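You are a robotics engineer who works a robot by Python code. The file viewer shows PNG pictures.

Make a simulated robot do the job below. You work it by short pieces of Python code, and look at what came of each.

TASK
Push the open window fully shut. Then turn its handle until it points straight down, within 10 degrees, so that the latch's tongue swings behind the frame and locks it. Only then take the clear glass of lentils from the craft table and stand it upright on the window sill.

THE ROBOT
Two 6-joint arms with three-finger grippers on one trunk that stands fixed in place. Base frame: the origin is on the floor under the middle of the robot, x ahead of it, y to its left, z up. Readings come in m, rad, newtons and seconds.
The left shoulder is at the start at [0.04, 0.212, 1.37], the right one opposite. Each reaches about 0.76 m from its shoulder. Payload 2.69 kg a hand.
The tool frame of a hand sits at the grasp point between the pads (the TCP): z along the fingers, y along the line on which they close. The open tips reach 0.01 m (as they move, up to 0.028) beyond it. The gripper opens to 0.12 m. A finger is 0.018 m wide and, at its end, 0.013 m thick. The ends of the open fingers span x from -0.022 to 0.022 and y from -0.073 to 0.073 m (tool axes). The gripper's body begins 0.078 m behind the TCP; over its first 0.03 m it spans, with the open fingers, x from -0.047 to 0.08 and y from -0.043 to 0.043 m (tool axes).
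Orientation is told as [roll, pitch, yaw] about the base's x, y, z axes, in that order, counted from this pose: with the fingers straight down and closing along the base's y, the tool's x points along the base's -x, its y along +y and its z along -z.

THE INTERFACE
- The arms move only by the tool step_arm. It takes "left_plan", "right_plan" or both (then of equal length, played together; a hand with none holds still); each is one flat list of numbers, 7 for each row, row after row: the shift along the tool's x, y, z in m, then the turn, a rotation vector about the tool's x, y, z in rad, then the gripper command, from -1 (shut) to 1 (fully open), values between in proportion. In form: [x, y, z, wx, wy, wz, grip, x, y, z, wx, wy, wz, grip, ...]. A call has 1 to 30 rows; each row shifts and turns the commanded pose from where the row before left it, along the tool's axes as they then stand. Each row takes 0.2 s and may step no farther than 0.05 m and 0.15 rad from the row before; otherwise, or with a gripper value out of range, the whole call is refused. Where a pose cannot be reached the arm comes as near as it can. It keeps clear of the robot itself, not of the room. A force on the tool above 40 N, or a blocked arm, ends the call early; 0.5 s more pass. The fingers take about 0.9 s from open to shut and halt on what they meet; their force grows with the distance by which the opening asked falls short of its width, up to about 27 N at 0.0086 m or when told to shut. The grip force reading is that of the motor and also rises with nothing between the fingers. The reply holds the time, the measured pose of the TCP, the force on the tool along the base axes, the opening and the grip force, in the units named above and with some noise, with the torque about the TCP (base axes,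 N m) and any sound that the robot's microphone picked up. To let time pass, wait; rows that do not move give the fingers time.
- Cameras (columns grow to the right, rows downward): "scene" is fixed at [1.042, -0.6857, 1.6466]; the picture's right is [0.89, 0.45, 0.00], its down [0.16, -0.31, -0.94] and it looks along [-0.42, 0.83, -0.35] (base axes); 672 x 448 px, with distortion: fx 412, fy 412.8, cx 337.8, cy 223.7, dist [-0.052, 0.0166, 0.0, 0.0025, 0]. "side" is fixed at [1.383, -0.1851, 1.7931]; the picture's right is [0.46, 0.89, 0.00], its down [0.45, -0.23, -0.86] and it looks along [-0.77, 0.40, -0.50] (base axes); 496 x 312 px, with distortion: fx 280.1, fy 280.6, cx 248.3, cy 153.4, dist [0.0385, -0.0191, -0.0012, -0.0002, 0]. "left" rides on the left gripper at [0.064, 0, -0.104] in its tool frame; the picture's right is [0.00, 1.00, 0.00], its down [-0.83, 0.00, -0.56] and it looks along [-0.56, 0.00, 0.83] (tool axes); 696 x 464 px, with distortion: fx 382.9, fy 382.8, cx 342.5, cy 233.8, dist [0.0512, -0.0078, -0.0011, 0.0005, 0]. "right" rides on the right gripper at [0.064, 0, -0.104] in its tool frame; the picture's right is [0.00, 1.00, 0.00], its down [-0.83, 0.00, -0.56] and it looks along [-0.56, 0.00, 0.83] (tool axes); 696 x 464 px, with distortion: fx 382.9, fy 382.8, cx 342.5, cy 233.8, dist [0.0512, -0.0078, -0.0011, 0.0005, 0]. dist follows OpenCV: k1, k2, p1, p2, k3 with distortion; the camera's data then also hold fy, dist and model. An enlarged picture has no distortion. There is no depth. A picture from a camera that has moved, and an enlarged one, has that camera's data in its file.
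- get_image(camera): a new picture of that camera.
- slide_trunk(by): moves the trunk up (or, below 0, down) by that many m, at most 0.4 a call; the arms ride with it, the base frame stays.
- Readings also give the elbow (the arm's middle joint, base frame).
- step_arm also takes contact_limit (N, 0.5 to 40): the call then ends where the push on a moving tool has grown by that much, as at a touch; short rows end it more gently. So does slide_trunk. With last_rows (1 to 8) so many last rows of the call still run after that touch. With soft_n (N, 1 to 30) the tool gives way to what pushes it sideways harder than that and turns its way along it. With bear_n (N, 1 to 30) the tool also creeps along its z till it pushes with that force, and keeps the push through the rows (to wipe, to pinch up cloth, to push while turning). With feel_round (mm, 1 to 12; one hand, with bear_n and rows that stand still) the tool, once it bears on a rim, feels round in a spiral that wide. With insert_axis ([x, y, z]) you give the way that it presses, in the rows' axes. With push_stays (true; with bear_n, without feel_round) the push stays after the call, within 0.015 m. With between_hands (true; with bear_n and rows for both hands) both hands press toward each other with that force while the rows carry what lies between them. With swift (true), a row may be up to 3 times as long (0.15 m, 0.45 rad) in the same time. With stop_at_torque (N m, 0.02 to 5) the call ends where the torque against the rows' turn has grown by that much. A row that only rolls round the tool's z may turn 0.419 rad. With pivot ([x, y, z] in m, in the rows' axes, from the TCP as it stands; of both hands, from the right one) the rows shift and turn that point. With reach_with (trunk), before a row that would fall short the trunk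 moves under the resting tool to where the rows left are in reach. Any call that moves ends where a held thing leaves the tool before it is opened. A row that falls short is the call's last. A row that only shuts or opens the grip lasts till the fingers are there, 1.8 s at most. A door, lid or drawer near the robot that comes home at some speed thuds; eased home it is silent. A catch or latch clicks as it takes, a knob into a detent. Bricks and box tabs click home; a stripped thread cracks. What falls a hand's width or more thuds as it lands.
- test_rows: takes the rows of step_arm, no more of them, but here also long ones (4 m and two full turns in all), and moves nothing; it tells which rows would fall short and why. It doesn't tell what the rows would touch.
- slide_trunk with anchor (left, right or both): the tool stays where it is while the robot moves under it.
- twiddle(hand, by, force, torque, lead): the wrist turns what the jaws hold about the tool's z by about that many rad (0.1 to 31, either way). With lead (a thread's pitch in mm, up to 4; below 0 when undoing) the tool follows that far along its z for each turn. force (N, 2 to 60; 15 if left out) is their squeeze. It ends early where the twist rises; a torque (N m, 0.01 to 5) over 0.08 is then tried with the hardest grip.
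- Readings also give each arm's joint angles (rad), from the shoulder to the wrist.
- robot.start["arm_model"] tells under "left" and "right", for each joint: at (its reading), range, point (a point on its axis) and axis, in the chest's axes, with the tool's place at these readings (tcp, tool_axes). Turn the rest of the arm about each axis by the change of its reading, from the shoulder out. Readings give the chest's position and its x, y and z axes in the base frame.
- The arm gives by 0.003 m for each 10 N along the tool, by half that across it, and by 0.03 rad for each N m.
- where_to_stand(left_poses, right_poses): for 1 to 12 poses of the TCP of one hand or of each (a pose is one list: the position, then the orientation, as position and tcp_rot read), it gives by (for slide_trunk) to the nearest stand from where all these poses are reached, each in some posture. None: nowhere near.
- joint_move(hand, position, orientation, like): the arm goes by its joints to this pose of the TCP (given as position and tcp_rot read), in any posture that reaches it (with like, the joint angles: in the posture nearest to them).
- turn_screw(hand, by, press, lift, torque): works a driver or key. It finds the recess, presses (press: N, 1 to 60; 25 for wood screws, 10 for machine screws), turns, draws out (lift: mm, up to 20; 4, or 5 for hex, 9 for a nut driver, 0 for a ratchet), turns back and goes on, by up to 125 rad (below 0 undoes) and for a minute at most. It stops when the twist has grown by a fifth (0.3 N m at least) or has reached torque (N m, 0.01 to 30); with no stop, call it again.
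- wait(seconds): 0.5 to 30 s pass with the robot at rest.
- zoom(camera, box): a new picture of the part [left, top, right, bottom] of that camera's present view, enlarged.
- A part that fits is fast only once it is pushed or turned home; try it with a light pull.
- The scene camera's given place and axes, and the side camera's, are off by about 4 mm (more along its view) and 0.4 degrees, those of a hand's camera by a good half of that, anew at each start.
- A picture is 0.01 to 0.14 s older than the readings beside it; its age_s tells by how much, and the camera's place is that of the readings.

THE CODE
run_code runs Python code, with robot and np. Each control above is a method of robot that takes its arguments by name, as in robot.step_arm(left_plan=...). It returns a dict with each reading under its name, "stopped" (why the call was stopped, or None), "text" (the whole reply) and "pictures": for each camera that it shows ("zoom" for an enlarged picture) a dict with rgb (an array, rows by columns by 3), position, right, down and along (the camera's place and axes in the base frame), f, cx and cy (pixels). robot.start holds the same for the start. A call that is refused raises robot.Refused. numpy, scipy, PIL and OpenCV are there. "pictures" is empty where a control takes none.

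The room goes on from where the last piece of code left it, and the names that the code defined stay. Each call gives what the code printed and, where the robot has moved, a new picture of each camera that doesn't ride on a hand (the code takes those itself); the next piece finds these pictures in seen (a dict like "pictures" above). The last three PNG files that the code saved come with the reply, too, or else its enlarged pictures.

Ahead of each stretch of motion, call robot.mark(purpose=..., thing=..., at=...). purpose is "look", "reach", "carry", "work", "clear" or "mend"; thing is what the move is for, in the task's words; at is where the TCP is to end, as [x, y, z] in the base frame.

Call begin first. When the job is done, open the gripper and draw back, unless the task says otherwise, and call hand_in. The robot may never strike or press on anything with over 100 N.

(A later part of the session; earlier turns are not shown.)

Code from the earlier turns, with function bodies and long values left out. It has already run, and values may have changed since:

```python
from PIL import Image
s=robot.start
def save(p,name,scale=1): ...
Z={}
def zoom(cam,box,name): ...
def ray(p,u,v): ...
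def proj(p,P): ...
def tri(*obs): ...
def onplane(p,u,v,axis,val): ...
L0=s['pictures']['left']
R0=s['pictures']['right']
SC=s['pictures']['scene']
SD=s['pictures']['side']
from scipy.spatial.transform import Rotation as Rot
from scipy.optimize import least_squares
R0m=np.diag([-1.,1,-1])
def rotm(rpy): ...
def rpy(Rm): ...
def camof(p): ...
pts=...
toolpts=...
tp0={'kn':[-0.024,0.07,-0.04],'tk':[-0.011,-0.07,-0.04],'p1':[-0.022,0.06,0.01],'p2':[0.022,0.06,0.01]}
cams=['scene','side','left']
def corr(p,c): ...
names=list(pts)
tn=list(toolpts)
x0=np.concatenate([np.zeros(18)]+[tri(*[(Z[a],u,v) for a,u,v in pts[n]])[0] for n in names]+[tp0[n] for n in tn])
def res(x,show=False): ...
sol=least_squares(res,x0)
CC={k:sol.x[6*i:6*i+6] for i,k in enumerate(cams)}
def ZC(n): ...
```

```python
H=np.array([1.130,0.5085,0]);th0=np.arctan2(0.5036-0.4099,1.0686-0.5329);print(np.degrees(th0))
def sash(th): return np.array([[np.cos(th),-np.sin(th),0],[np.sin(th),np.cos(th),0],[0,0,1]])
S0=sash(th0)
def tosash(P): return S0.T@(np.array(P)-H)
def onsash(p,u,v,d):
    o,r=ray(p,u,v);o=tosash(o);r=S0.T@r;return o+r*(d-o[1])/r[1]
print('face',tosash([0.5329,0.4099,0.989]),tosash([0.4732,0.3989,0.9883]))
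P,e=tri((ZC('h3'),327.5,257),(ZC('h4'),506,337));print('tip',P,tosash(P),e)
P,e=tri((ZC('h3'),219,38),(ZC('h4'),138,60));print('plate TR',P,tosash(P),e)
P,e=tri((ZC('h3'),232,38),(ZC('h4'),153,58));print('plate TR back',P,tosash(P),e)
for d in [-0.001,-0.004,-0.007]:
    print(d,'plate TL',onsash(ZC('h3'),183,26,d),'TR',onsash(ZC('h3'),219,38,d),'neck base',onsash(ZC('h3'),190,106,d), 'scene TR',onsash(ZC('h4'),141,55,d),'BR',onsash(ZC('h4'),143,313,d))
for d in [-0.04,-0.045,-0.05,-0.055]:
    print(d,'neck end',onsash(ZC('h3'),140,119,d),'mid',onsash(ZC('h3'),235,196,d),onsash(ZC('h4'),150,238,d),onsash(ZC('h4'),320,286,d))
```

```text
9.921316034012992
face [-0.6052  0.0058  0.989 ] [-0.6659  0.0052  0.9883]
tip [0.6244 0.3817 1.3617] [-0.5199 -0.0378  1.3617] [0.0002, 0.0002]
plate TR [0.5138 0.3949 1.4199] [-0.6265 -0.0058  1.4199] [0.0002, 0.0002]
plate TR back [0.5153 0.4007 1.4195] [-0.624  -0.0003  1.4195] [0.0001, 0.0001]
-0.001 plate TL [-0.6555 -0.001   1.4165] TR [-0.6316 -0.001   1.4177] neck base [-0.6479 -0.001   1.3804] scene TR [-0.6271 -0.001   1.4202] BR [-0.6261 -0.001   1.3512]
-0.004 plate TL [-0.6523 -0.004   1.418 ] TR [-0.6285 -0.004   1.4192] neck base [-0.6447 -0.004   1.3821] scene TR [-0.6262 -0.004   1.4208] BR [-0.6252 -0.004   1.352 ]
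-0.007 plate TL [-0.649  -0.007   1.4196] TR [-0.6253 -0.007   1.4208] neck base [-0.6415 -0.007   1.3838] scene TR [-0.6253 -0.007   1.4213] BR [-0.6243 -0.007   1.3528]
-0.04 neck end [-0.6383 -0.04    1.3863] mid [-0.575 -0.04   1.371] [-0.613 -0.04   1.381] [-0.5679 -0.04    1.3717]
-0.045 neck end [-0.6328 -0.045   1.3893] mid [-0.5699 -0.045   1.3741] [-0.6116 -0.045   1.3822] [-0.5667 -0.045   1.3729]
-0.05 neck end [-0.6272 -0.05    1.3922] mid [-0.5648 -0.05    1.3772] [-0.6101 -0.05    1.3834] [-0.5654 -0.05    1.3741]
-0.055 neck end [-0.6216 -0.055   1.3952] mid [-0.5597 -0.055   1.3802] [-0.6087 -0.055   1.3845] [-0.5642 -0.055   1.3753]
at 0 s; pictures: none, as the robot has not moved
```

```python
from scipy.spatial.transform import Slerp
AM=s['arm_model']['left']
def fk(q,chest=np.array([0.0006,0,1.3698])):
    Rm=np.eye(3);t=np.zeros(3);P=[]
    for i in range(7):
        a=np.array(AM['axis'][i]);p=np.array(AM['point'][i])
        P.append(Rm@p+t+chest)
        if np.linalg.norm(a)<0.5: continue
        Ri=Rot.from_rotvec(a/np.linalg.norm(a)*(q[i]-AM['at'][i])).as_matrix()
        t=t+Rm@(p-Ri@p);Rm=Rm@Ri
    T=Rot.from_matrix(np.array(AM['tool_axes']).T).as_matrix()
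    return Rm@np.array(AM['tcp'])+t+chest,Rm@T,np.array(P)
idx=[0,1,3,4,5,6];lo=np.array(AM['range'])[idx,0];hi=np.array(AM['range'])[idx,1]
def ik(p,Rm,q0,cz=1.3698):
    ch=np.array([0.0006,0,cz])
    def f(x):
        q=np.zeros(7);q[idx]=x;a,b,_=fk(q,ch)
        return np.r_[a-p,0.3*Rot.from_matrix(b@Rm.T).as_rotvec()]
    r=least_squares(f,np.clip(np.array(q0)[idx],lo+1e-4,hi-1e-4),bounds=(lo,hi))
    q=np.zeros(7);q[idx]=r.x
    return q,np.linalg.norm(r.fun),fk(q,ch)[2]
def Rz(a): return Rot.from_euler('z',a,degrees=True).as_matrix()
def Ry(a): return Rot.from_euler('y',a,degrees=True).as_matrix()
def Rx(a): return Rot.from_euler('x',a,degrees=True).as_matrix()
RH=Rx(90)@R0m
def hR(yaw,ang): return Rz(yaw)@Ry(ang)@RH
SP=np.array([-0.638,-0.046,1.386]);rg=0.065
def hP(th,ang,r=rg): return H+sash(np.radians(th))@(SP+r*np.array([np.cos(np.radians(ang)),0,-np.sin(np.radians(ang))]))
def rows_from(p0,Rm0,poses):
    out=[]
    for p,Rm,g in poses:
        out+=list(Rm0.T@(p-p0))+list(Rot.from_matrix(Rm0.T@Rm).as_rotvec())+[g];p0,Rm0=p,Rm
    return [float(v) for v in out]
def gw(w): return float(np.clip(w/0.06-1,-1,1))
q=[1.2,0,0,0.7,-1.5,-1.6,0]
Pg=hP(9.92,11);Rg=hR(-4,11)
Ppre=Pg+np.array([-0.008,-0.065,0]);Rpre=hR(-6,11)
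for nm,p,Rm in [('pre',Ppre,Rpre),('g',Pg,Rg),('half',hP(5,11),hR(-2,11)),('shut',hP(0,11),hR(0,11)),('45',hP(0,50),hR(0,50)),('90',hP(0,90),hR(0,90)),('back',hP(0,90)-[0,0.07,0],hR(0,90))]:
    q,e,P=ik(p,Rm,q);print(nm,p,q,round(e,4),'elbow',P[3],'wrist',P[5])
p0=np.array(s['left_position']);Rm0=rotm(s['left_tcp_rot'])
N=14;sl=Slerp([0,1],Rot.from_matrix([Rm0,Rpre]))
def ease(N,k=2):
    w=np.minimum(np.minimum(np.arange(N)+1,N-np.arange(N))/(k+1),1.0);return np.cumsum(w)/w.sum()
poses=[(p0+(Ppre-p0)*t,sl(t if t<1 else 1).as_matrix(),gw(0.12-0.05*t)) for t in ease(N)]
q=np.array(s['left_joint angles']);q[3]=0.4;q[0]=1.65
for p,Rm,g in poses:
    q,e,P=ik(p,Rm,q);print(p,q,round(e,4),np.linalg.norm(P[5]-P[1]))
print(robot.test_rows(left_plan=rows_from(p0,Rm0,poses))['text'])
```

```text
pre [0.5643 0.2993 1.3736] [ 1.2456 -0.2715  0.      0.7154 -1.7095 -1.6784 -0.5945] 0.0 elbow [0.3168 0.1334 1.3061] wrist [0.5413 0.0801 1.3736]
g [0.5723 0.3643 1.3736] [ 1.2752 -0.1361  0.      0.668  -1.6296 -1.6125 -0.5674] 0.0 elbow [0.3262 0.1722 1.3119] wrist [0.557  0.1444 1.3736]
half [0.562  0.4126 1.3736] [ 1.2329 -0.0404  0.      0.7682 -1.5842 -1.5681 -0.6228] 0.0 elbow [0.3258 0.2002 1.2991] wrist [0.5544 0.1924 1.3736]
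shut [0.5558 0.4625 1.3736] [ 1.2451  0.0618  0.      0.74   -1.529  -1.5251 -0.6076] 0.0 elbow [0.3264 0.2301 1.3027] wrist [0.5559 0.2421 1.3736]
45 [0.5338 0.4625 1.3362] [ 1.0602  0.0674  0.      0.986  -1.5145 -1.5336 -1.3495] 0.0 elbow [0.3091 0.2317 1.2513] wrist [0.5338 0.2421 1.3362]
90 [0.492  0.4625 1.321 ] [ 0.8736  0.0797  0.      1.3213 -1.4935 -1.5511 -2.196 ] 0.0 elbow [0.2822 0.2353 1.2037] wrist [0.492  0.2421 1.321 ]
back [0.492  0.3925 1.321 ] [ 0.8748 -0.105   0.      1.316  -1.6723 -1.5972 -2.1925] 0.0 elbow [0.2819 0.1813 1.2044] wrist [0.492  0.1721 1.321 ]
[0.5522 0.2134 1.2962] [ 1.8222 -0.0159  0.      0.059  -0.0427 -1.8855 -0.0033] 0.0 0.5334182666500892
[0.5529 0.2183 1.3006] [ 1.7585 -0.0427  0.      0.2103 -0.1347 -1.9761 -0.0296] 0.0007 0.5349260254859121
[0.554  0.2256 1.3073] [ 1.7599 -0.0818  0.      0.21   -0.2695 -1.9796 -0.0654] 0.0031 0.5349262351961515
[0.555  0.233  1.3139] [ 1.7546 -0.119   0.      0.21   -0.4049 -1.978  -0.1031] 0.0048 0.5349265702909325
[0.556  0.2404 1.3205] [ 1.7431 -0.1536  0.      0.2099 -0.5409 -1.9709 -0.1415] 0.0056 0.5349270331834558
[0.5571 0.2477 1.3272] [ 1.7255 -0.185   0.      0.21   -0.6771 -1.9583 -0.1791] 0.0057 0.534927616096443
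[0.5581 0.2551 1.3338] [ 1.7023 -0.2123  0.      0.2101 -0.8134 -1.9403 -0.2145] 0.0049 0.5349283071679666
[0.5591 0.2624 1.3404] [ 1.674  -0.2349  0.      0.2102 -0.9493 -1.9173 -0.2465] 0.0034 0.5349290909033025
[0.5602 0.2698 1.3471] [ 1.6413 -0.2522  0.      0.2101 -1.0845 -1.8895 -0.2736] 0.0011 0.5349299520850798
[0.5612 0.2772 1.3537] [ 1.6863 -0.2626  0.      0.0349 -1.1726 -1.8207 -0.2014] 0.0003 0.5329004270387521
[0.5622 0.2845 1.3603] [ 1.6467 -0.2674  0.      0.0349 -1.3074 -1.7977 -0.2131] 0.0038 0.5329005372787039
[0.5633 0.2919 1.367 ] [ 1.6049 -0.2652  0.      0.0349 -1.4424 -1.7723 -0.2191] 0.0077 0.5329007023774799
[0.564  0.2968 1.3714] [ 1.5762 -0.2597  0.      0.0349 -1.5324 -1.7543 -0.2197] 0.0105 0.5329008142813005
[0.5643 0.2993 1.3736] [ 1.5617 -0.2558  0.      0.0349 -1.5774 -1.745  -0.2188] 0.012 0.5329008704158174
left hand would fall short: row 3 (row 3: joint 5 at its end (1 is at the shoulder); short by 0.01 m and 0.14 rad; another posture of the arm reaches the last pose; with reach_with the robot looks for a place from which the rows are in reach)
at 0 s; pictures: scene, side
```

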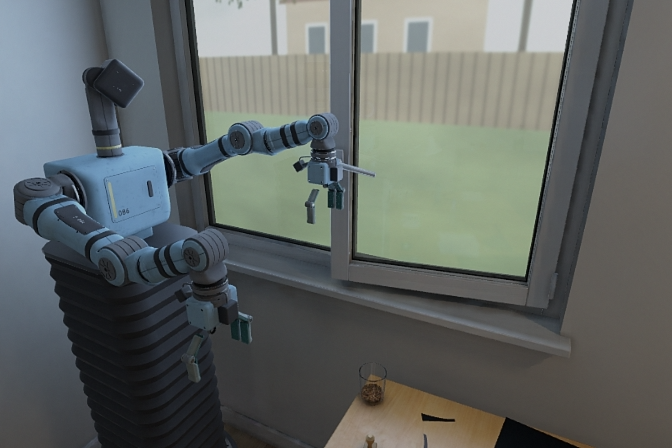

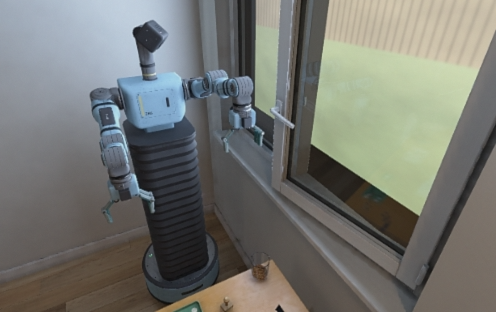

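```python
qa=np.array(s['left_joint angles']);qb,_,_=ik(Ppre,Rpre,[1.2,0,0,0.7,-1.5,-1.6,0])
def handpts(w=0.12):
    h=w/2;tz=0.01+0.018*(1-(w/0.12)**2)
    return np.array([[x,y,z] for x in(-0.022,0.022) for y,z in[(h,tz),(h+0.013,tz),(h+0.024,tz-0.05),(-h,tz),(-h-0.013,tz),(-h-0.024,tz-0.05)]]+[[x,y,z] for x in(-0.047,0.08) for y in(-0.043,0.043) for z in(-0.078,-0.13)])
lever=np.array([hP(9.92,11,r) for r in np.linspace(0,0.12,13)])
poses=[]
for t in ease(15):
    p,Rm,P=fk(qa+(qb-qa)*t);W=handpts()@Rm.T+p
    poses.append((p,Rm,gw(0.12-0.05*t)))
    print(round(t,2),p,'maxy',W[:,1].max().round(3),'lever d',np.linalg.norm(W[:,None]-lever[None],axis=2).min().round(3))
rw=rows_from(p0,Rm0,poses);print(np.linalg.norm(np.array(rw).reshape(-1,7)[:,3:6],axis=1))
print(robot.test_rows(left_plan=rw)['text'])
```

```text
0.03 [0.5556 0.2179 1.2917] maxy 0.3 lever d 0.074
0.08 [0.5613 0.2295 1.2861] maxy 0.308 lever d 0.067
0.15 [0.5692 0.2461 1.2806] maxy 0.32 lever d 0.057
0.23 [0.5762 0.2614 1.2785] maxy 0.335 lever d 0.047
0.31 [0.5821 0.2752 1.2795] maxy 0.346 lever d 0.038
0.38 [0.5868 0.287  1.2833] maxy 0.354 lever d 0.032
0.46 [0.5901 0.2967 1.2895] maxy 0.359 lever d 0.031
0.54 [0.592  0.3041 1.2979] maxy 0.361 lever d 0.023
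0.62 [0.5921 0.3092 1.3081] maxy 0.36 lever d 0.01
0.69 [0.5904 0.3119 1.3197] maxy 0.355 lever d 0.015
0.77 [0.5869 0.3121 1.3324] maxy 0.348 lever d 0.025
0.85 [0.5813 0.31   1.3458] maxy 0.338 lever d 0.041
0.92 [0.5738 0.3057 1.3597] maxy 0.325 lever d 0.058
0.97 [0.5677 0.3017 1.369 ] maxy 0.315 lever d 0.07
1.0 [0.5643 0.2993 1.3736] maxy 0.313 lever d 0.076
[0.0445 0.0898 0.1336 0.1321 0.1304 0.1285 0.1265 0.1244 0.1222 0.12
 0.1179 0.1159 0.1141 0.0752 0.0374]
every row is in reach
at 0 s; pictures: scene, side
```

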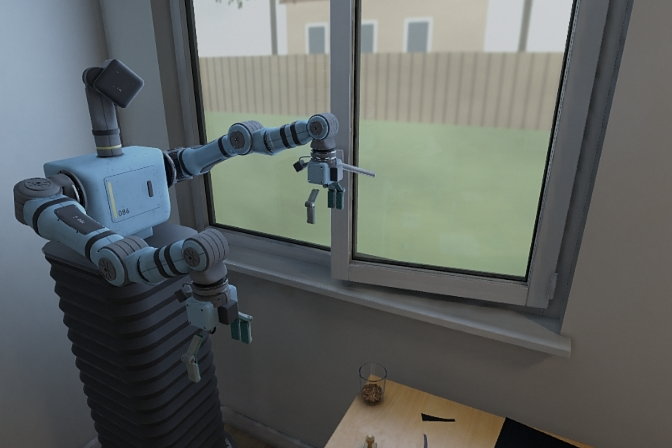

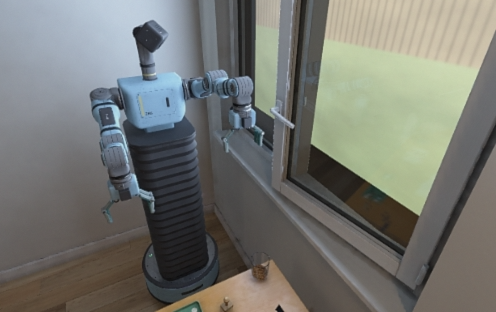

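```python
poses=[]
for t in ease(16):
    q=qa+(qb-qa)*t;q[1]=qb[1]*(1-(1-t)**2.2)
    p,Rm,P=fk(q);w=0.12-0.06*min(1,t*1.8);W=handpts(w)@Rm.T+p
    poses.append((p,Rm,gw(w)))
    print(round(t,2),p,'maxy',W[:,1].max().round(3),'lever d',np.linalg.norm(W[:,None]-lever[None],axis=2).min().round(3))
rw=rows_from(p0,Rm0,poses);print(np.linalg.norm(np.array(rw).reshape(-1,7)[:,3:6],axis=1))
print(robot.test_rows(left_plan=rw)['text'])
```

```text
0.02 [0.5554 0.2138 1.2919] maxy 0.295 lever d 0.078
0.07 [0.5609 0.2177 1.2867] maxy 0.293 lever d 0.08
0.14 [0.569  0.2239 1.2814] maxy 0.293 lever d 0.082
0.21 [0.5765 0.2305 1.2789] maxy 0.296 lever d 0.084
0.29 [0.5832 0.2372 1.2792] maxy 0.3 lever d 0.085
0.36 [0.589  0.2441 1.2818] maxy 0.303 lever d 0.085
0.43 [0.5934 0.2511 1.2866] maxy 0.306 lever d 0.086
0.5 [0.5964 0.2581 1.2933] maxy 0.31 lever d 0.082
0.57 [0.5977 0.2651 1.3017] maxy 0.314 lever d 0.071
0.64 [0.5971 0.2721 1.3115] maxy 0.318 lever d 0.059
0.71 [0.5946 0.2788 1.3225] maxy 0.322 lever d 0.048
0.79 [0.59   0.2852 1.3344] maxy 0.324 lever d 0.041
0.86 [0.5834 0.291  1.3471] maxy 0.326 lever d 0.04
0.93 [0.5748 0.2958 1.3602] maxy 0.326 lever d 0.04
0.98 [0.568  0.2983 1.3691] maxy 0.325 lever d 0.043
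1.0 [0.5643 0.2993 1.3736] maxy 0.326 lever d 0.045
[0.0452 0.0899 0.1312 0.1271 0.1231 0.1194 0.1161 0.1134 0.1112 0.1098
 0.1092 0.1093 0.1102 0.1117 0.0756 0.0381]
every row is in reach
at 0 s; pictures: scene, side
```

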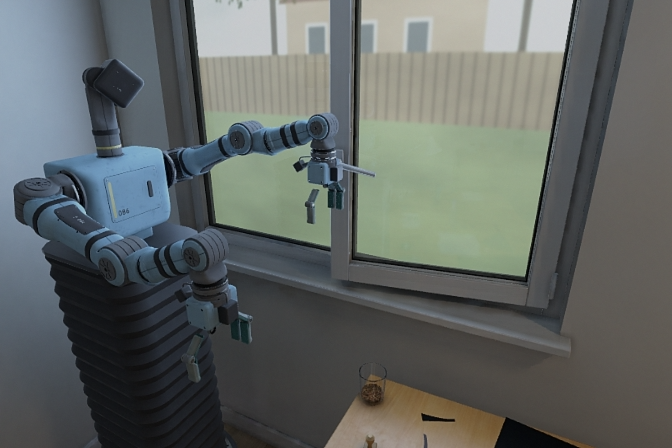

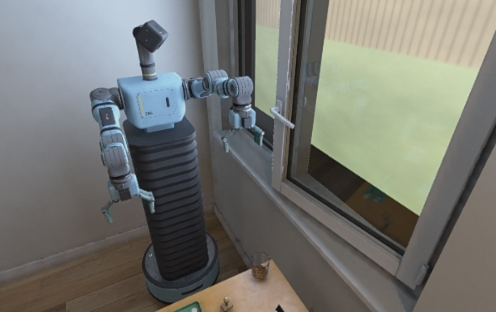

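```python
robot.mark(purpose='reach',thing='window handle',at=[float(v) for v in Pg])
r=robot.step_arm(left_plan=rw);print(r['text']);print(r['pictures'].keys())
cmd=(Ppre.copy(),Rpre.copy())
p=robot.get_image(camera='left')['pictures']['left'];Z['L1']=p;save(p,'L1.png',1.5)
zoom('scene',[300,120,400,220],'h5')
zoom('side',[235,85,315,145],'h6')
```

```text
time: 3.6
left_position: [0.5662, 0.2996, 1.3739]
left_tcp_rot: [1.574, 0.191, -0.108]
left_wrist_force: [-0.3, 0.3, 0.4]
left_torque: [0.02, 0.03, -0.02]
left_gripper_width: 0.0599
left_grip_force: 0.1
left_joint angles: [1.25, -0.269, 0.0, 0.709, -1.707, -1.674, -0.59]
left_elbow: [0.3147, 0.1322, 1.3052]
right_position: [0.5524, -0.2117, 1.1355]
right_tcp_rot: [0.0, -0.001, 0.0]
right_wrist_force: [0.0, -0.7, 0.3]
right_torque: [-0.03, -0.01, 0.0]
right_gripper_width: 0.1196
right_grip_force: 0.0
right_joint angles: [1.189, 0.0, 0.0, 0.799, 0.0, -1.988, 0.0]
right_elbow: [0.3206, -0.2124, 1.2883]
left joints allow a turn about the tool's z of: [2.443, -3.491]
trunk travel left (down, up): [-0.497, 0.0]
chest position: [0.0005, -0.0001, 1.3693]
chest axes: [[1.0, 0.0, -0.0002], [0.0, 1.0, 0.0], [0.0002, 0.0, 1.0]]
dict_keys([])
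h5 (448, 672, 3) {'position': array([ 1.042 , -0.6857,  1.6466]), 'right': array([0.8915, 0.453 , 0.    ]), 'down': array([ 0.1595, -0.3138, -0.936 ]), 'along': array([-0.424 ,  0.8344, -0.352 ]), 'f': 1841.8, 'cx': 281.7, 'cy': 464.5, 'age_s': 0.045}
h6 (312, 496, 3) {'position': array([ 1.383 , -0.1851,  1.7931]), 'right': array([0.457 , 0.8895, 0.    ]), 'down': array([ 0.4469, -0.2296, -0.8646]), 'along': array([-0.769 ,  0.3951, -0.5024]), 'f': 1462.7, 'cx': 108.7, 'cy': 355.1, 'age_s': 0.053}
at 4 s; pictures: scene, side, L1.png, h5.png, h6.png
```

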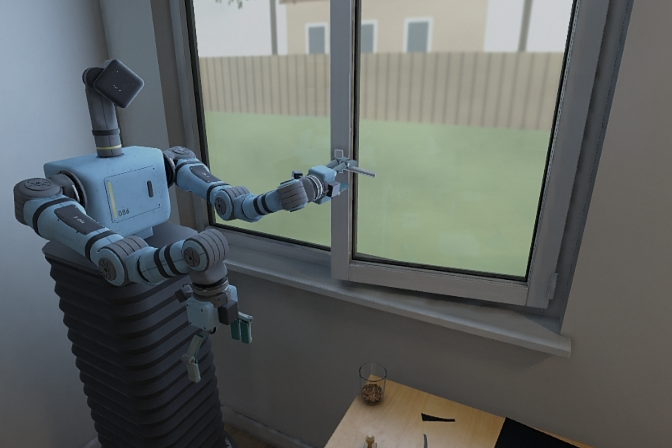

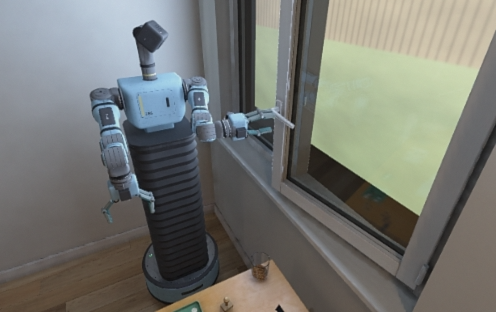

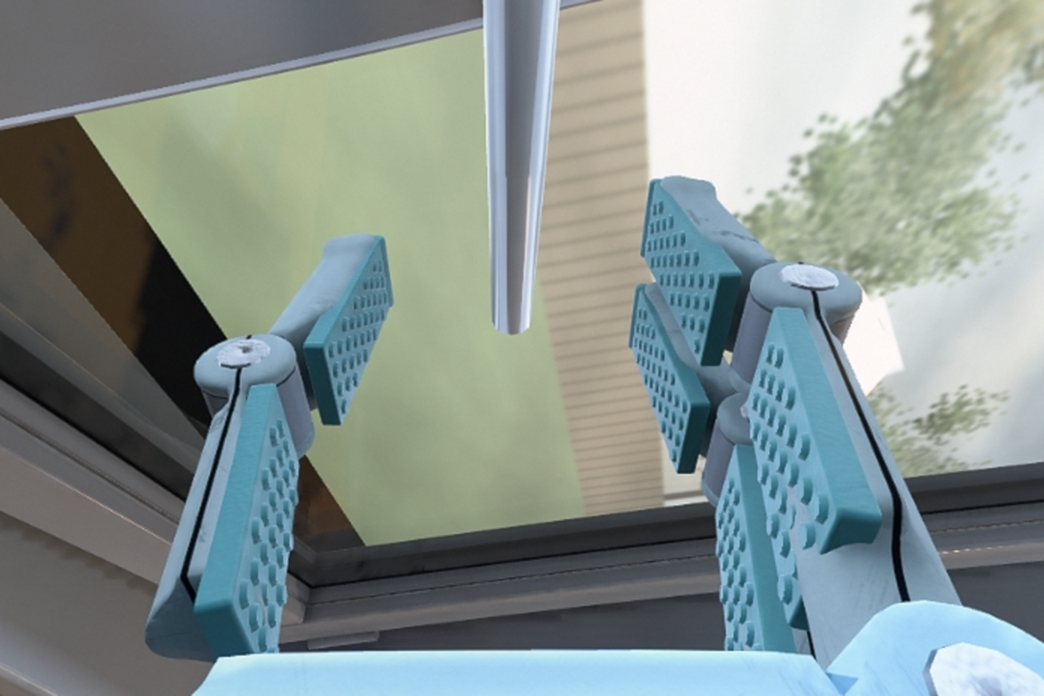

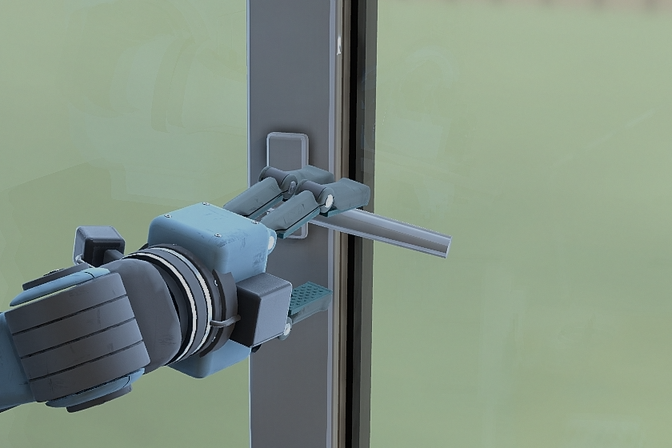

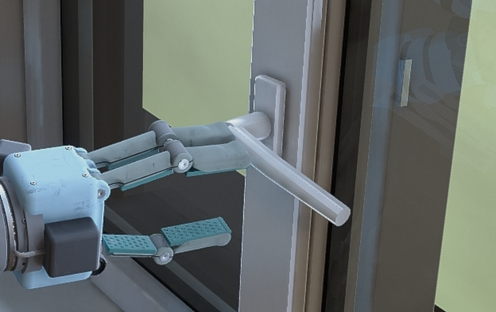

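```python
print('tip proj',proj(Z['L1'],[0.6244,0.3817,1.3617])*1.5)
def cur(r): return np.array(r['left_position']),rotm(r['left_tcp_rot'])
def lin(pa,Ra,pb,Rb,N,ga,gb=None,k=2):
    sl=Slerp([0,1],Rot.from_matrix([Ra,Rb]));gb=ga if gb is None else gb
    return [(pa+(pb-pa)*t,sl(min(t,1)).as_matrix(),ga+(gb-ga)*t) for t in ease(N,k)]
def short(r):
    print('\n'.join(l for l in r['text'].split('\n') if not l.startswith(('right_','chest axes'))));print('stopped:',r['stopped'])
pa,Ra=cur(r)
Pg2=Pg+[0,-0.003,0];Rg=hR(-1,11.5)
print(ik(Pg2,Rg,r['left_joint angles'])[:2])
poses=lin(pa,Ra,Pg2,Rg,6,gw(0.06),gw(0.04),k=1)+[(Pg2,Rg,gw(0.026)),(Pg2,Rg,gw(0.014))]
r=robot.step_arm(left_plan=rows_from(pa,Ra,poses));short(r)
p=robot.get_image(camera='left')['pictures']['left'];Z['L2']=p;save(p,'L2.png',1.5)
zoom('scene',[300,120,400,220],'h5')
zoom('side',[235,85,315,145],'h6')
```

```text
tip proj [507.5496 320.6885]
(array([ 1.405 , -0.1357,  0.    ,  0.3806, -1.6175, -1.6796, -0.4185]), np.float64(3.693720681268287e-12))
time: 6.1
left_position: [0.5716, 0.3643, 1.375]
left_tcp_rot: [1.57, 0.209, -0.02]
left_wrist_force: [2.9, 1.3, 4.4]
left_mean force: [1.82, 0.85, 3.19]
left_torque: [-0.03, 0.09, -0.02]
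left_gripper_width: 0.0163
left_grip_force: 7.1
left_joint angles: [1.393, -0.133, 0.0, 0.417, -1.62, -1.676, -0.449]
left_elbow: [0.331, 0.1704, 1.3478]
left joints allow a turn about the tool's z of: [2.618, -3.316]
trunk travel left (down, up): [-0.497, 0.0]
chest position: [0.0008, -0.0001, 1.3693]
stopped: None
h5 (448, 672, 3) {'position': array([ 1.042 , -0.6857,  1.6466]), 'right': array([0.8915, 0.453 , 0.    ]), 'down': array([ 0.1595, -0.3138, -0.936 ]), 'along': array([-0.424 ,  0.8344, -0.352 ]), 'f': 1841.8, 'cx': 281.7, 'cy': 464.5, 'age_s': 0.09}
h6 (312, 496, 3) {'position': array([ 1.383 , -0.1851,  1.7931]), 'right': array([0.457 , 0.8895, 0.    ]), 'down': array([ 0.4469, -0.2296, -0.8646]), 'along': array([-0.769 ,  0.3951, -0.5024]), 'f': 1462.7, 'cx': 108.7, 'cy': 355.1, 'age_s': 0.098}
at 6 s; pictures: scene, side, L2.png, h5.png, h6.png
```

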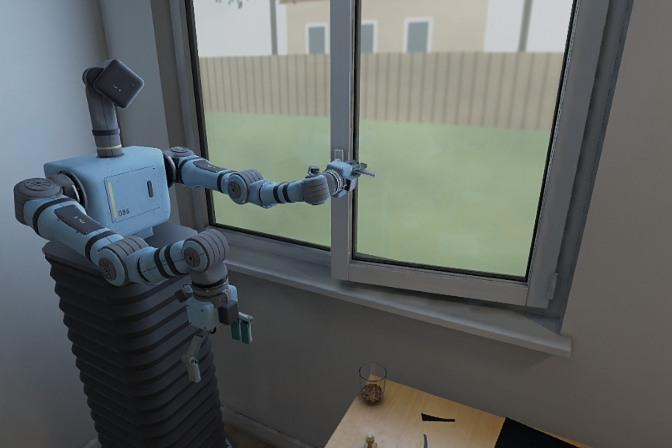

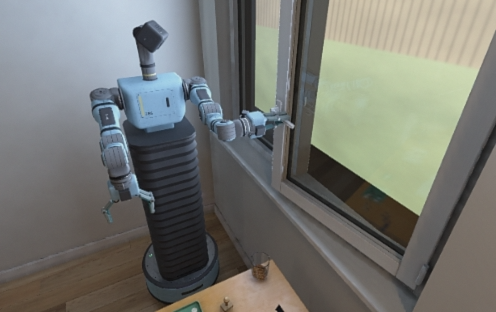

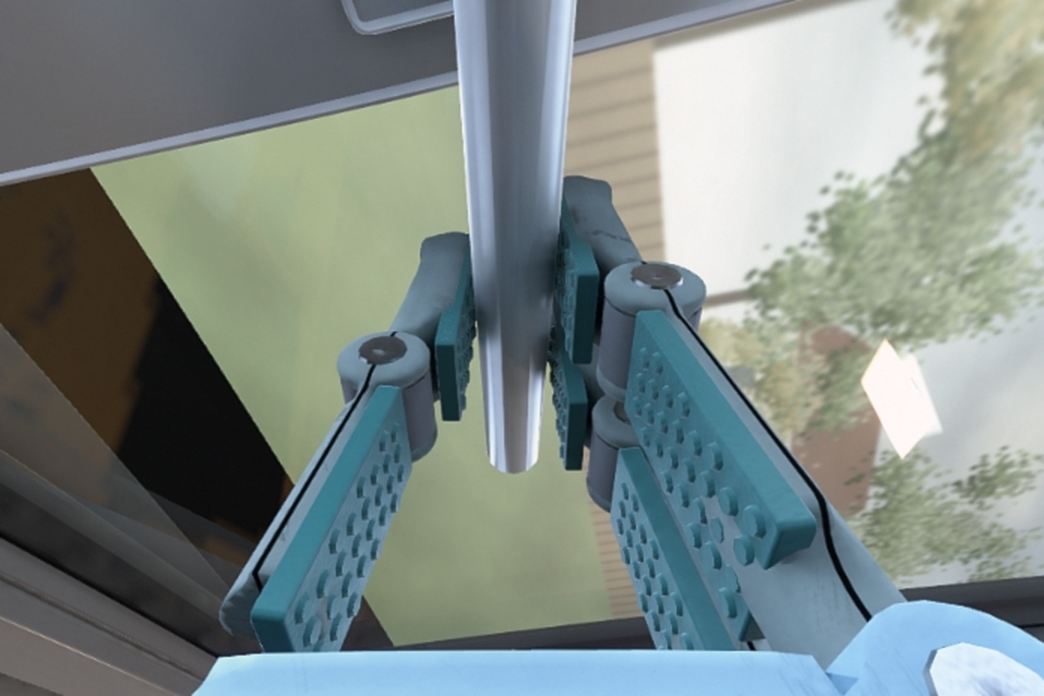

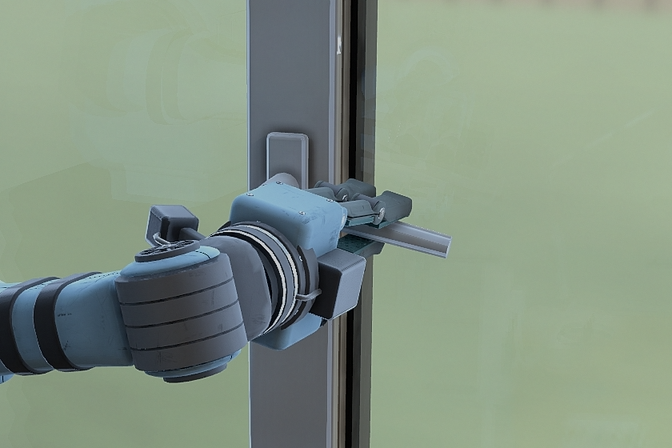

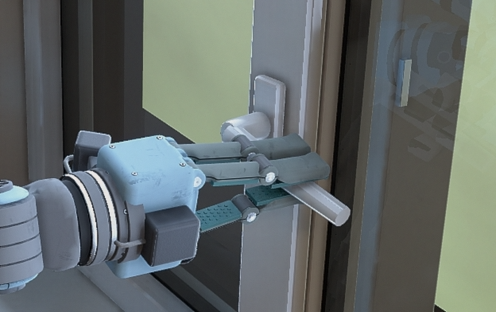

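```python
pa,Ra=cur(r);loc=tosash(pa);print(loc)
loc[2]+=0.0004
def arcP(th): return H+sash(np.radians(th))@loc
robot.mark(purpose='work',thing='window',at=[float(v) for v in arcP(0)])
T0=np.degrees(th0)
poses=[(arcP(T0+(1.5-T0)*t),Rz(1.1*t)@Ra,gw(0.011)) for t in ease(10)]
rw=rows_from(pa,Ra,poses);print(robot.test_rows(left_plan=rw)['text'])
r=robot.step_arm(left_plan=rw);short(r)
p=robot.get_image(camera='left')['pictures']['left'];Z['L3']=p;save(p,'L3.png',1.5)
zoom('scene',[300,110,400,210],'h5')
zoom('side',[255,80,335,140],'h6')
```

```text
[-0.5749 -0.0458  1.375 ]
every row is in reach
time: 8.5
left_position: [0.557, 0.444, 1.3749]
left_tcp_rot: [1.569, 0.207, -0.005]
left_wrist_force: [2.4, -0.4, 4.2]
left_torque: [0.0, 0.04, -0.16]
left_gripper_width: 0.0163
left_grip_force: 15.9
left_joint angles: [1.246, 0.026, 0.0, 0.749, -1.548, -1.548, -0.632]
left_elbow: [0.3264, 0.2214, 1.3017]
left joints allow a turn about the tool's z of: [2.269, -3.491]
trunk travel left (down, up): [-0.497, 0.0]
chest position: [0.001, -0.0005, 1.3698]
stopped: None
h5 (448, 672, 3) {'position': array([ 1.042 , -0.6857,  1.6466]), 'right': array([0.8915, 0.453 , 0.    ]), 'down': array([ 0.1595, -0.3138, -0.936 ]), 'along': array([-0.424 ,  0.8344, -0.352 ]), 'f': 1838.7, 'cx': 281.7, 'cy': 508.8, 'age_s': 0.092}
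h6 (312, 496, 3) {'position': array([ 1.383 , -0.1851,  1.7931]), 'right': array([0.457 , 0.8895, 0.    ]), 'down': array([ 0.4469, -0.2296, -0.8646]), 'along': array([-0.769 ,  0.3951, -0.5024]), 'f': 1460.7, 'cx': 5.3, 'cy': 380.7, 'age_s': 0.1}
at 9 s; pictures: scene, side, L3.png, h5.png, h6.png
```

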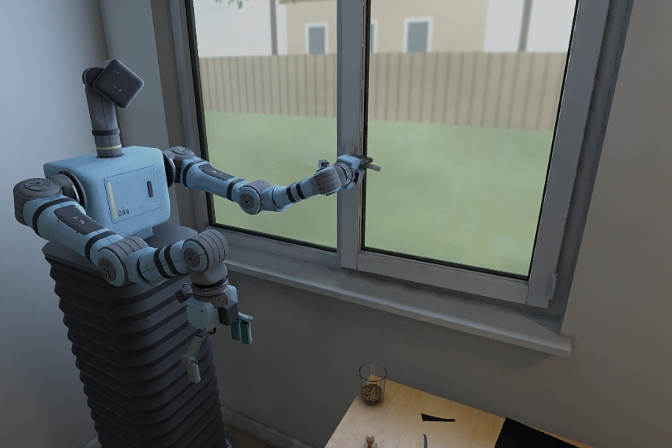

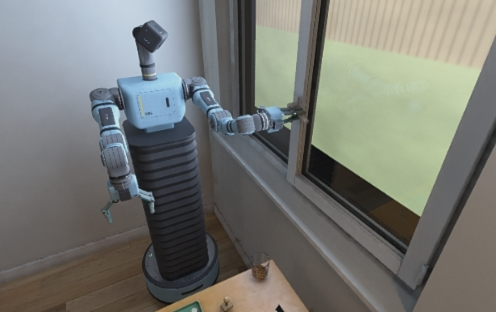

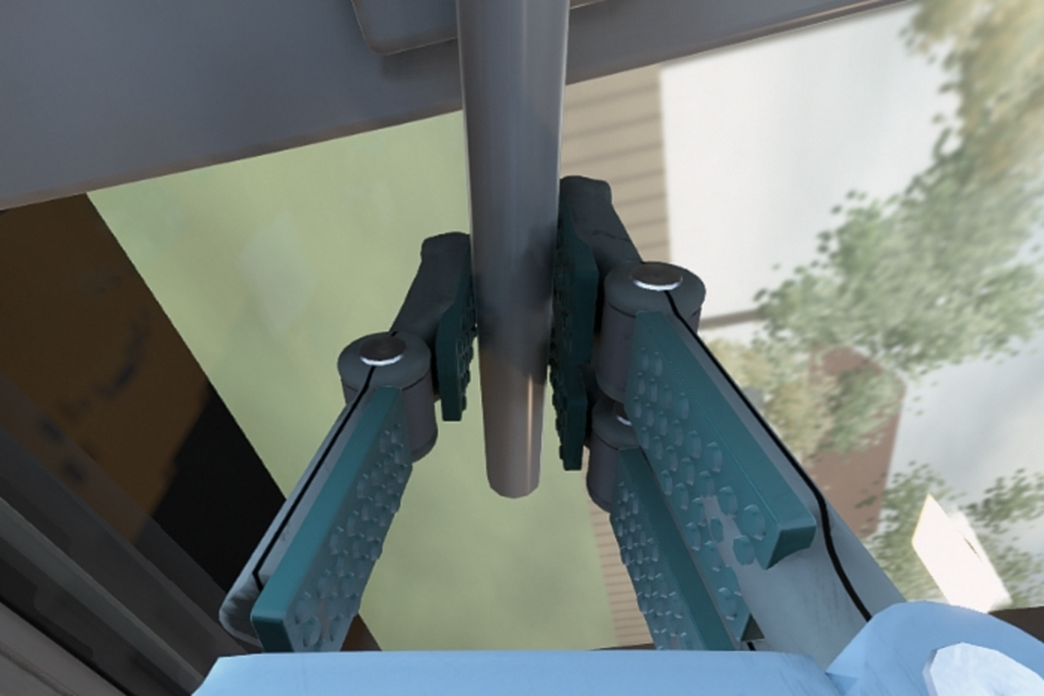

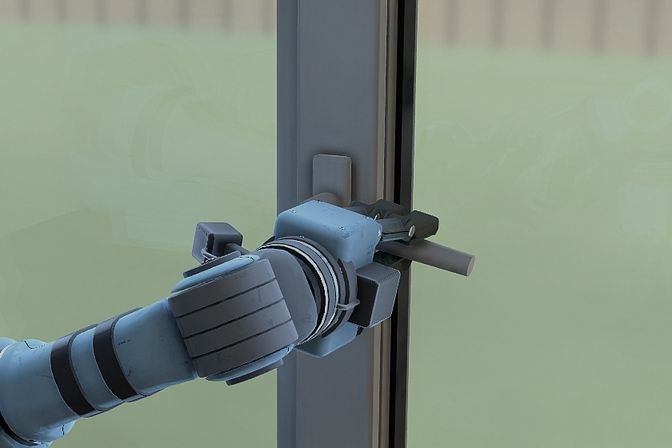

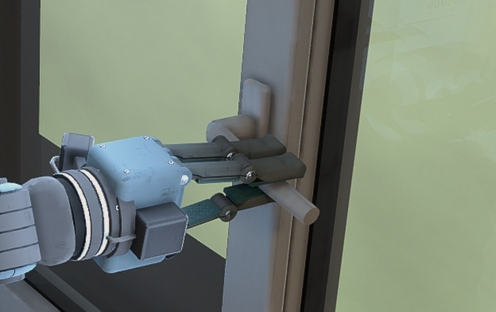

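```python
pa,Ra=cur(r)
poses=[(pa+np.array([-0.0008*min(1,(i+1)/5),0.003*(i+1),0]),Ra,-1) for i in range(10)]
r=robot.step_arm(left_plan=rows_from(pa,Ra,poses),contact_limit=14);short(r)
p=robot.get_image(camera='left')['pictures']['left'];Z['L4']=p;save(p,'L4.png',1.5)
zoom('scene',[300,110,400,210],'h5')
zoom('side',[255,80,335,140],'h6')
```

```text
time: 11.3
left_position: [0.5559, 0.4624, 1.3752]
left_tcp_rot: [1.571, 0.205, 0.003]
left_wrist_force: [0.8, -6.4, 3.6]
left_torque: [0.16, 0.15, 0.09]
left_gripper_width: 0.0163
left_grip_force: 26.7
left_joint angles: [1.25, 0.072, 0.0, 0.733, -1.52, -1.52, -0.62]
left_elbow: [0.3254, 0.2315, 1.3011]
left joints allow a turn about the tool's z of: [2.269, -3.491]
trunk travel left (down, up): [-0.497, 0.001]
chest position: [0.0008, -0.0045, 1.3705]
stopped in row 10 (left hand): the force on the tool changed by as much as was asked; the commanded pose now lies on the row's line, as far along as the tool got
stopped: stopped in row 10 (left hand): the force on the tool changed by as much as was asked; the commanded pose now lies on the row's line, as far along as the tool got
h5 (448, 672, 3) {'position': array([ 1.042 , -0.6857,  1.6466]), 'right': array([0.8915, 0.453 , 0.    ]), 'down': array([ 0.1595, -0.3138, -0.936 ]), 'along': array([-0.424 ,  0.8344, -0.352 ]), 'f': 1838.7, 'cx': 281.7, 'cy': 508.8, 'age_s': 0.093}
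h6 (312, 496, 3) {'position': array([ 1.383 , -0.1851,  1.7931]), 'right': array([0.457 , 0.8895, 0.    ]), 'down': array([ 0.4469, -0.2296, -0.8646]), 'along': array([-0.769 ,  0.3951, -0.5024]), 'f': 1460.7, 'cx': 5.3, 'cy': 380.7, 'age_s': 0.102}
at 11 s; pictures: scene, side, L4.png, h5.png, h6.png
```

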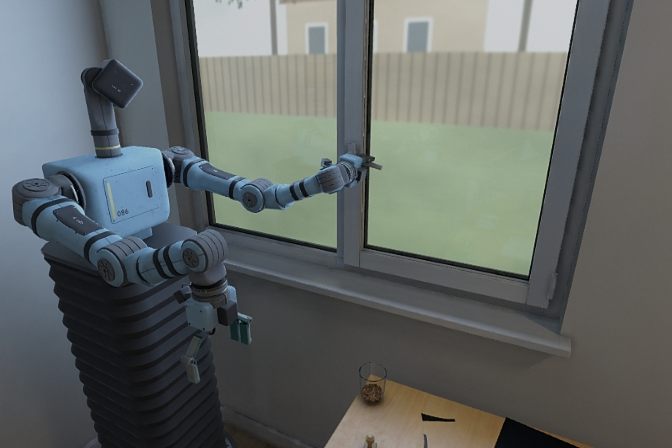

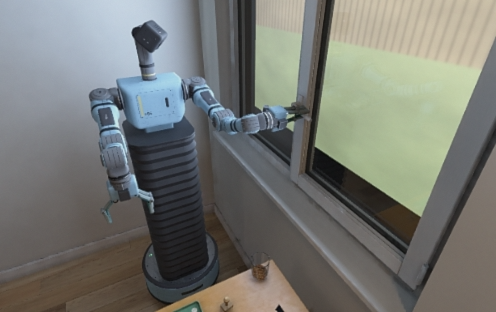

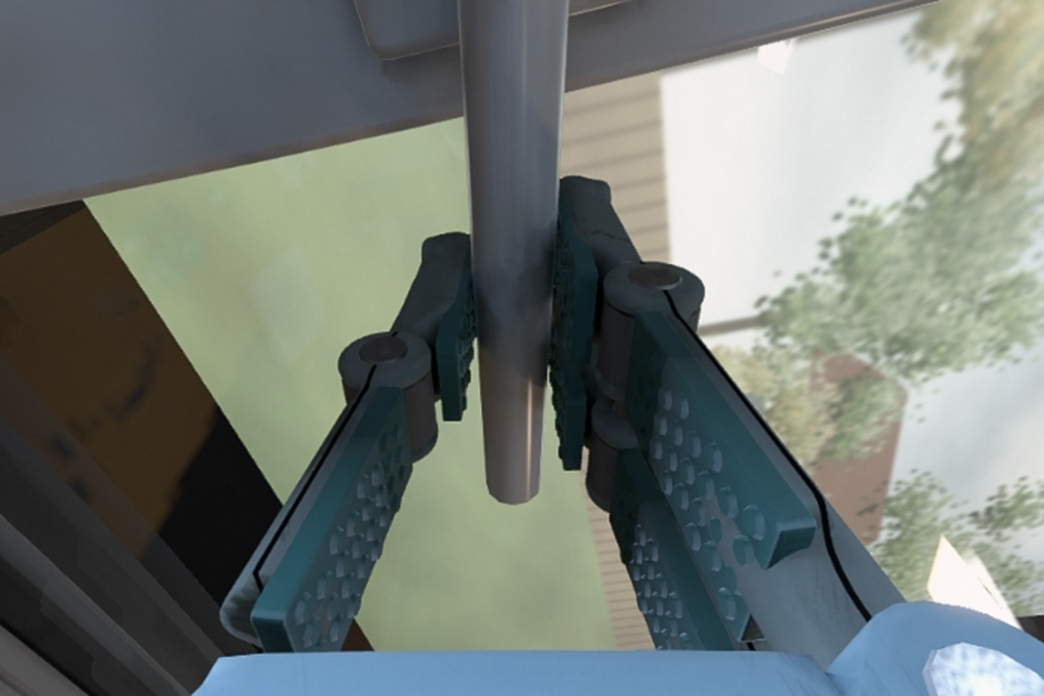

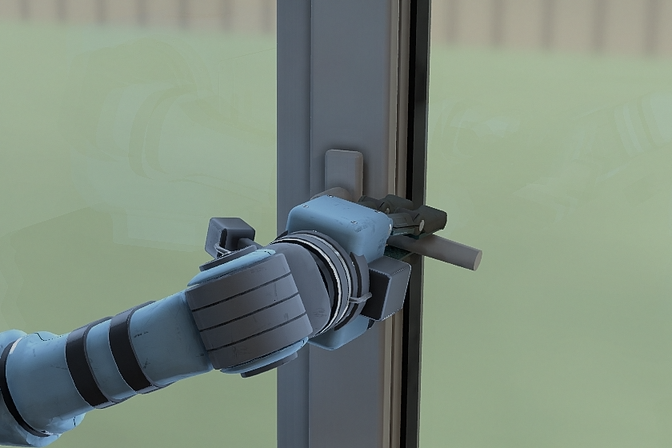

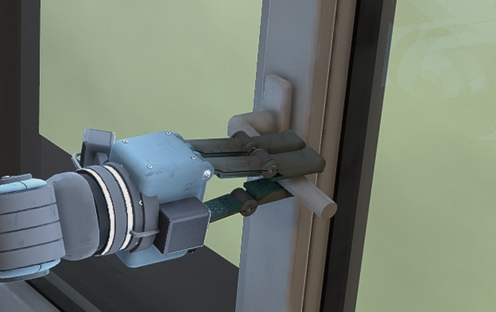

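```python
zoom('scene',[310,230,430,310],'c5')
zoom('side',[265,150,345,200],'c6')
zoom('scene',[335,135,390,178],'h7')
from PIL import ImageDraw
def overlay(n,Ps,name=None,sc=1):
    im=Image.fromarray(Z[n]['rgb'].astype(np.uint8));im=im.resize((int(im.width*sc),int(im.height*sc)));d=ImageDraw.Draw(im)
    c=ZC(n) if camof(Z[n]) in ('scene','side') else Z[n]
    for P in Ps:
        u,v=(proj(c,P)+0.5)*sc-0.5;d.ellipse([u-2,v-2,u+2,v+2],outline='red')
    im.save((name or n)+'.png')
Ps=[H+tosash(P) for P in ([0.4732,0.3989,0.9883],[0.5329,0.4099,0.989],[0.5361,0.4066,1.0488],[0.6244,0.3817,1.3617],[0.5138,0.3949,1.4199])]+[H+[-0.638,-0.006,1.386]]
for n in ['c5','c6','h7']: overlay(n,Ps,sc=1.5)
```

```text
c5 (448, 672, 3) {'position': array([ 1.042 , -0.6857,  1.6466]), 'right': array([0.8915, 0.453 , 0.    ]), 'down': array([ 0.1595, -0.3138, -0.936 ]), 'along': array([-0.424 ,  0.8344, -0.352 ]), 'f': 2299.0, 'cx': 155.9, 'cy': -34.8, 'age_s': 0.093}
c6 (312, 496, 3) {'position': array([ 1.383 , -0.1851,  1.7931]), 'right': array([0.457 , 0.8895, 0.    ]), 'down': array([ 0.4469, -0.2296, -0.8646]), 'along': array([-0.769 ,  0.3951, -0.5024]), 'f': 1745.1, 'cx': -104.3, 'cy': 21.4, 'age_s': 0.102}
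h7 (448, 672, 3) {'position': array([ 1.042 , -0.6857,  1.6466]), 'right': array([0.8915, 0.453 , 0.    ]), 'down': array([ 0.1595, -0.3138, -0.936 ]), 'along': array([-0.424 ,  0.8344, -0.352 ]), 'f': 4280.8, 'cx': 79.1, 'cy': 922.1, 'age_s': 0.093}
at 11 s; pictures: c5.png, c6.png, h7.png
```

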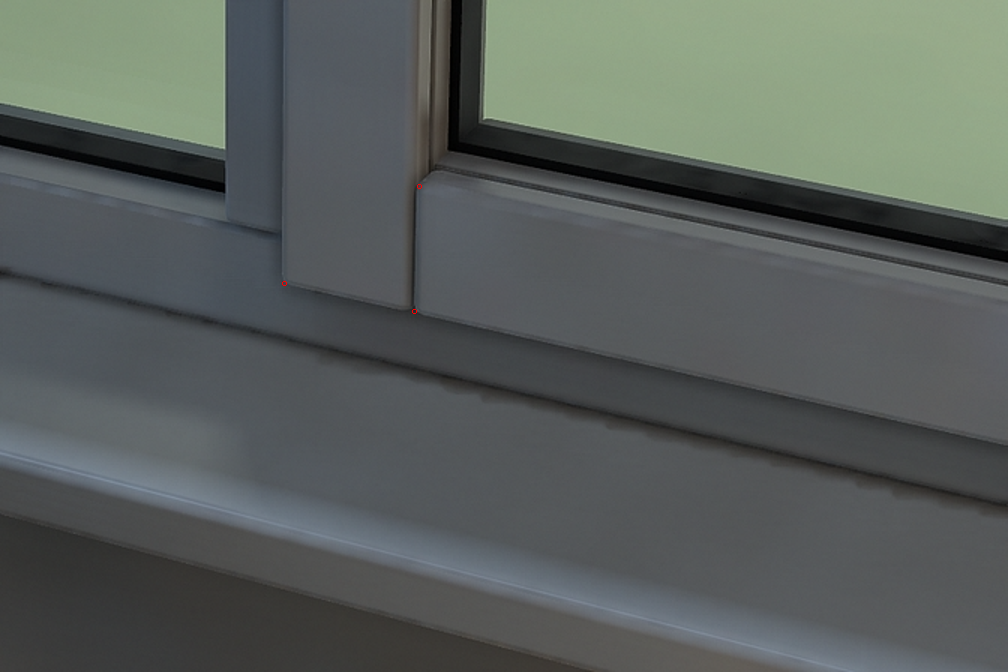

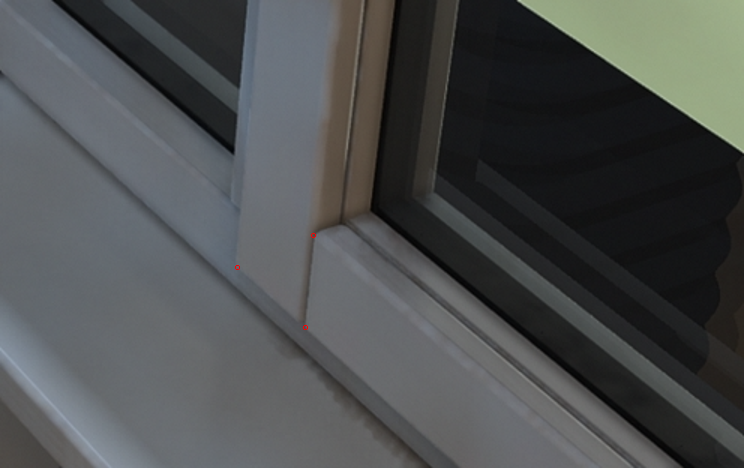

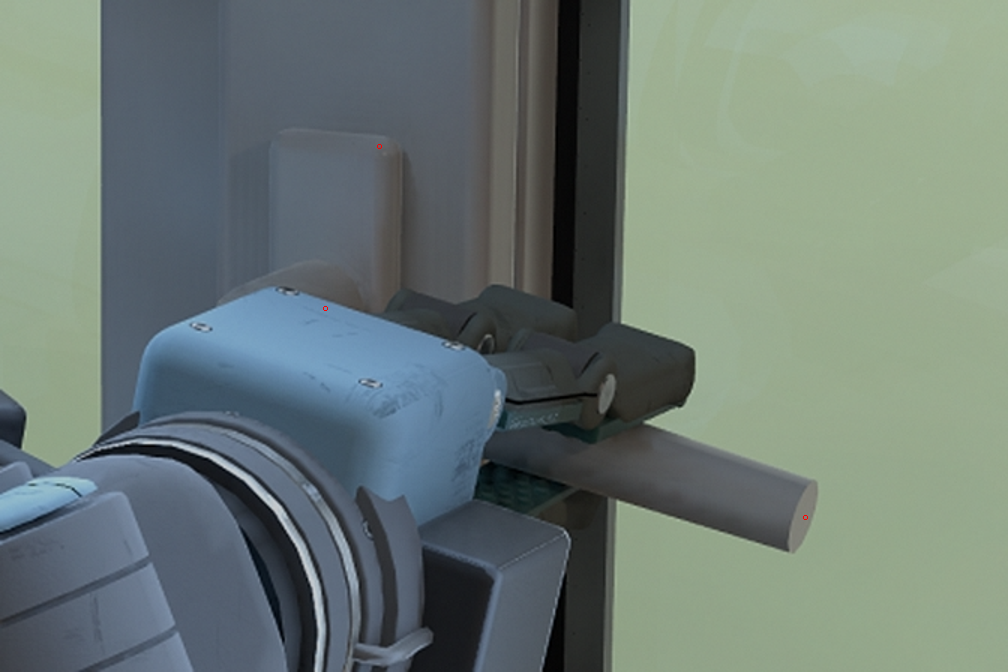

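```python
pa,Ra=cur(r)
spin=np.array([0.492,pa[1],1.3872])
piv=Ra.T@(spin-pa);ax=Ra.T@np.array([0,1.,0]);print(piv,ax)
tot=np.radians(79.0)
robot.mark(purpose='work',thing='window handle',at=[float(v) for v in spin+Ry(79)@(pa-spin)])
d=np.diff(np.r_[0,ease(13)])*tot
rw=[]
for a in d: rw+=[0,0,0]+[float(v) for v in ax*a]+[-1]
r=robot.step_arm(left_plan=rw,pivot=[float(v) for v in piv],bear_n=9,stop_at_torque=2.0);short(r)
p=robot.get_image(camera='left')['pictures']['left'];Z['L5']=p;save(p,'L5.png',1.5)
zoom('scene',[300,120,400,220],'h5')
zoom('side',[255,85,335,145],'h6')
```

```text
[ 0.065  -0.0013  0.0002] [-0.0029  0.0004  1.    ]
time: 14.9
left_position: [0.5043, 0.4635, 1.3257]
left_tcp_rot: [1.792, 1.542, 0.203]
left_wrist_force: [25.1, -9.1, 17.7]
left_torque: [0.06, -1.06, -0.3]
left_gripper_width: 0.0195
left_grip_force: 26.7
left_joint angles: [0.887, 0.099, 0.0, 1.316, -1.466, -1.532, -2.171]
left_elbow: [0.2866, 0.2408, 1.2043]
left joints allow a turn about the tool's z of: [0.698, -5.061]
trunk travel left (down, up): [-0.497, 0.001]
chest position: [0.0072, -0.0071, 1.3698]
stopped: None
h5 (448, 672, 3) {'position': array([ 1.042 , -0.6857,  1.6466]), 'right': array([0.8915, 0.453 , 0.    ]), 'down': array([ 0.1595, -0.3138, -0.936 ]), 'along': array([-0.424 ,  0.8344, -0.352 ]), 'f': 1841.8, 'cx': 281.7, 'cy': 464.5, 'age_s': 0.062}
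h6 (312, 496, 3) {'position': array([ 1.383 , -0.1851,  1.7931]), 'right': array([0.457 , 0.8895, 0.    ]), 'down': array([ 0.4469, -0.2296, -0.8646]), 'along': array([-0.769 ,  0.3951, -0.5024]), 'f': 1462.7, 'cx': 5.0, 'cy': 355.1, 'age_s': 0.071}
at 15 s; pictures: scene, side, L5.png, h5.png, h6.png
```

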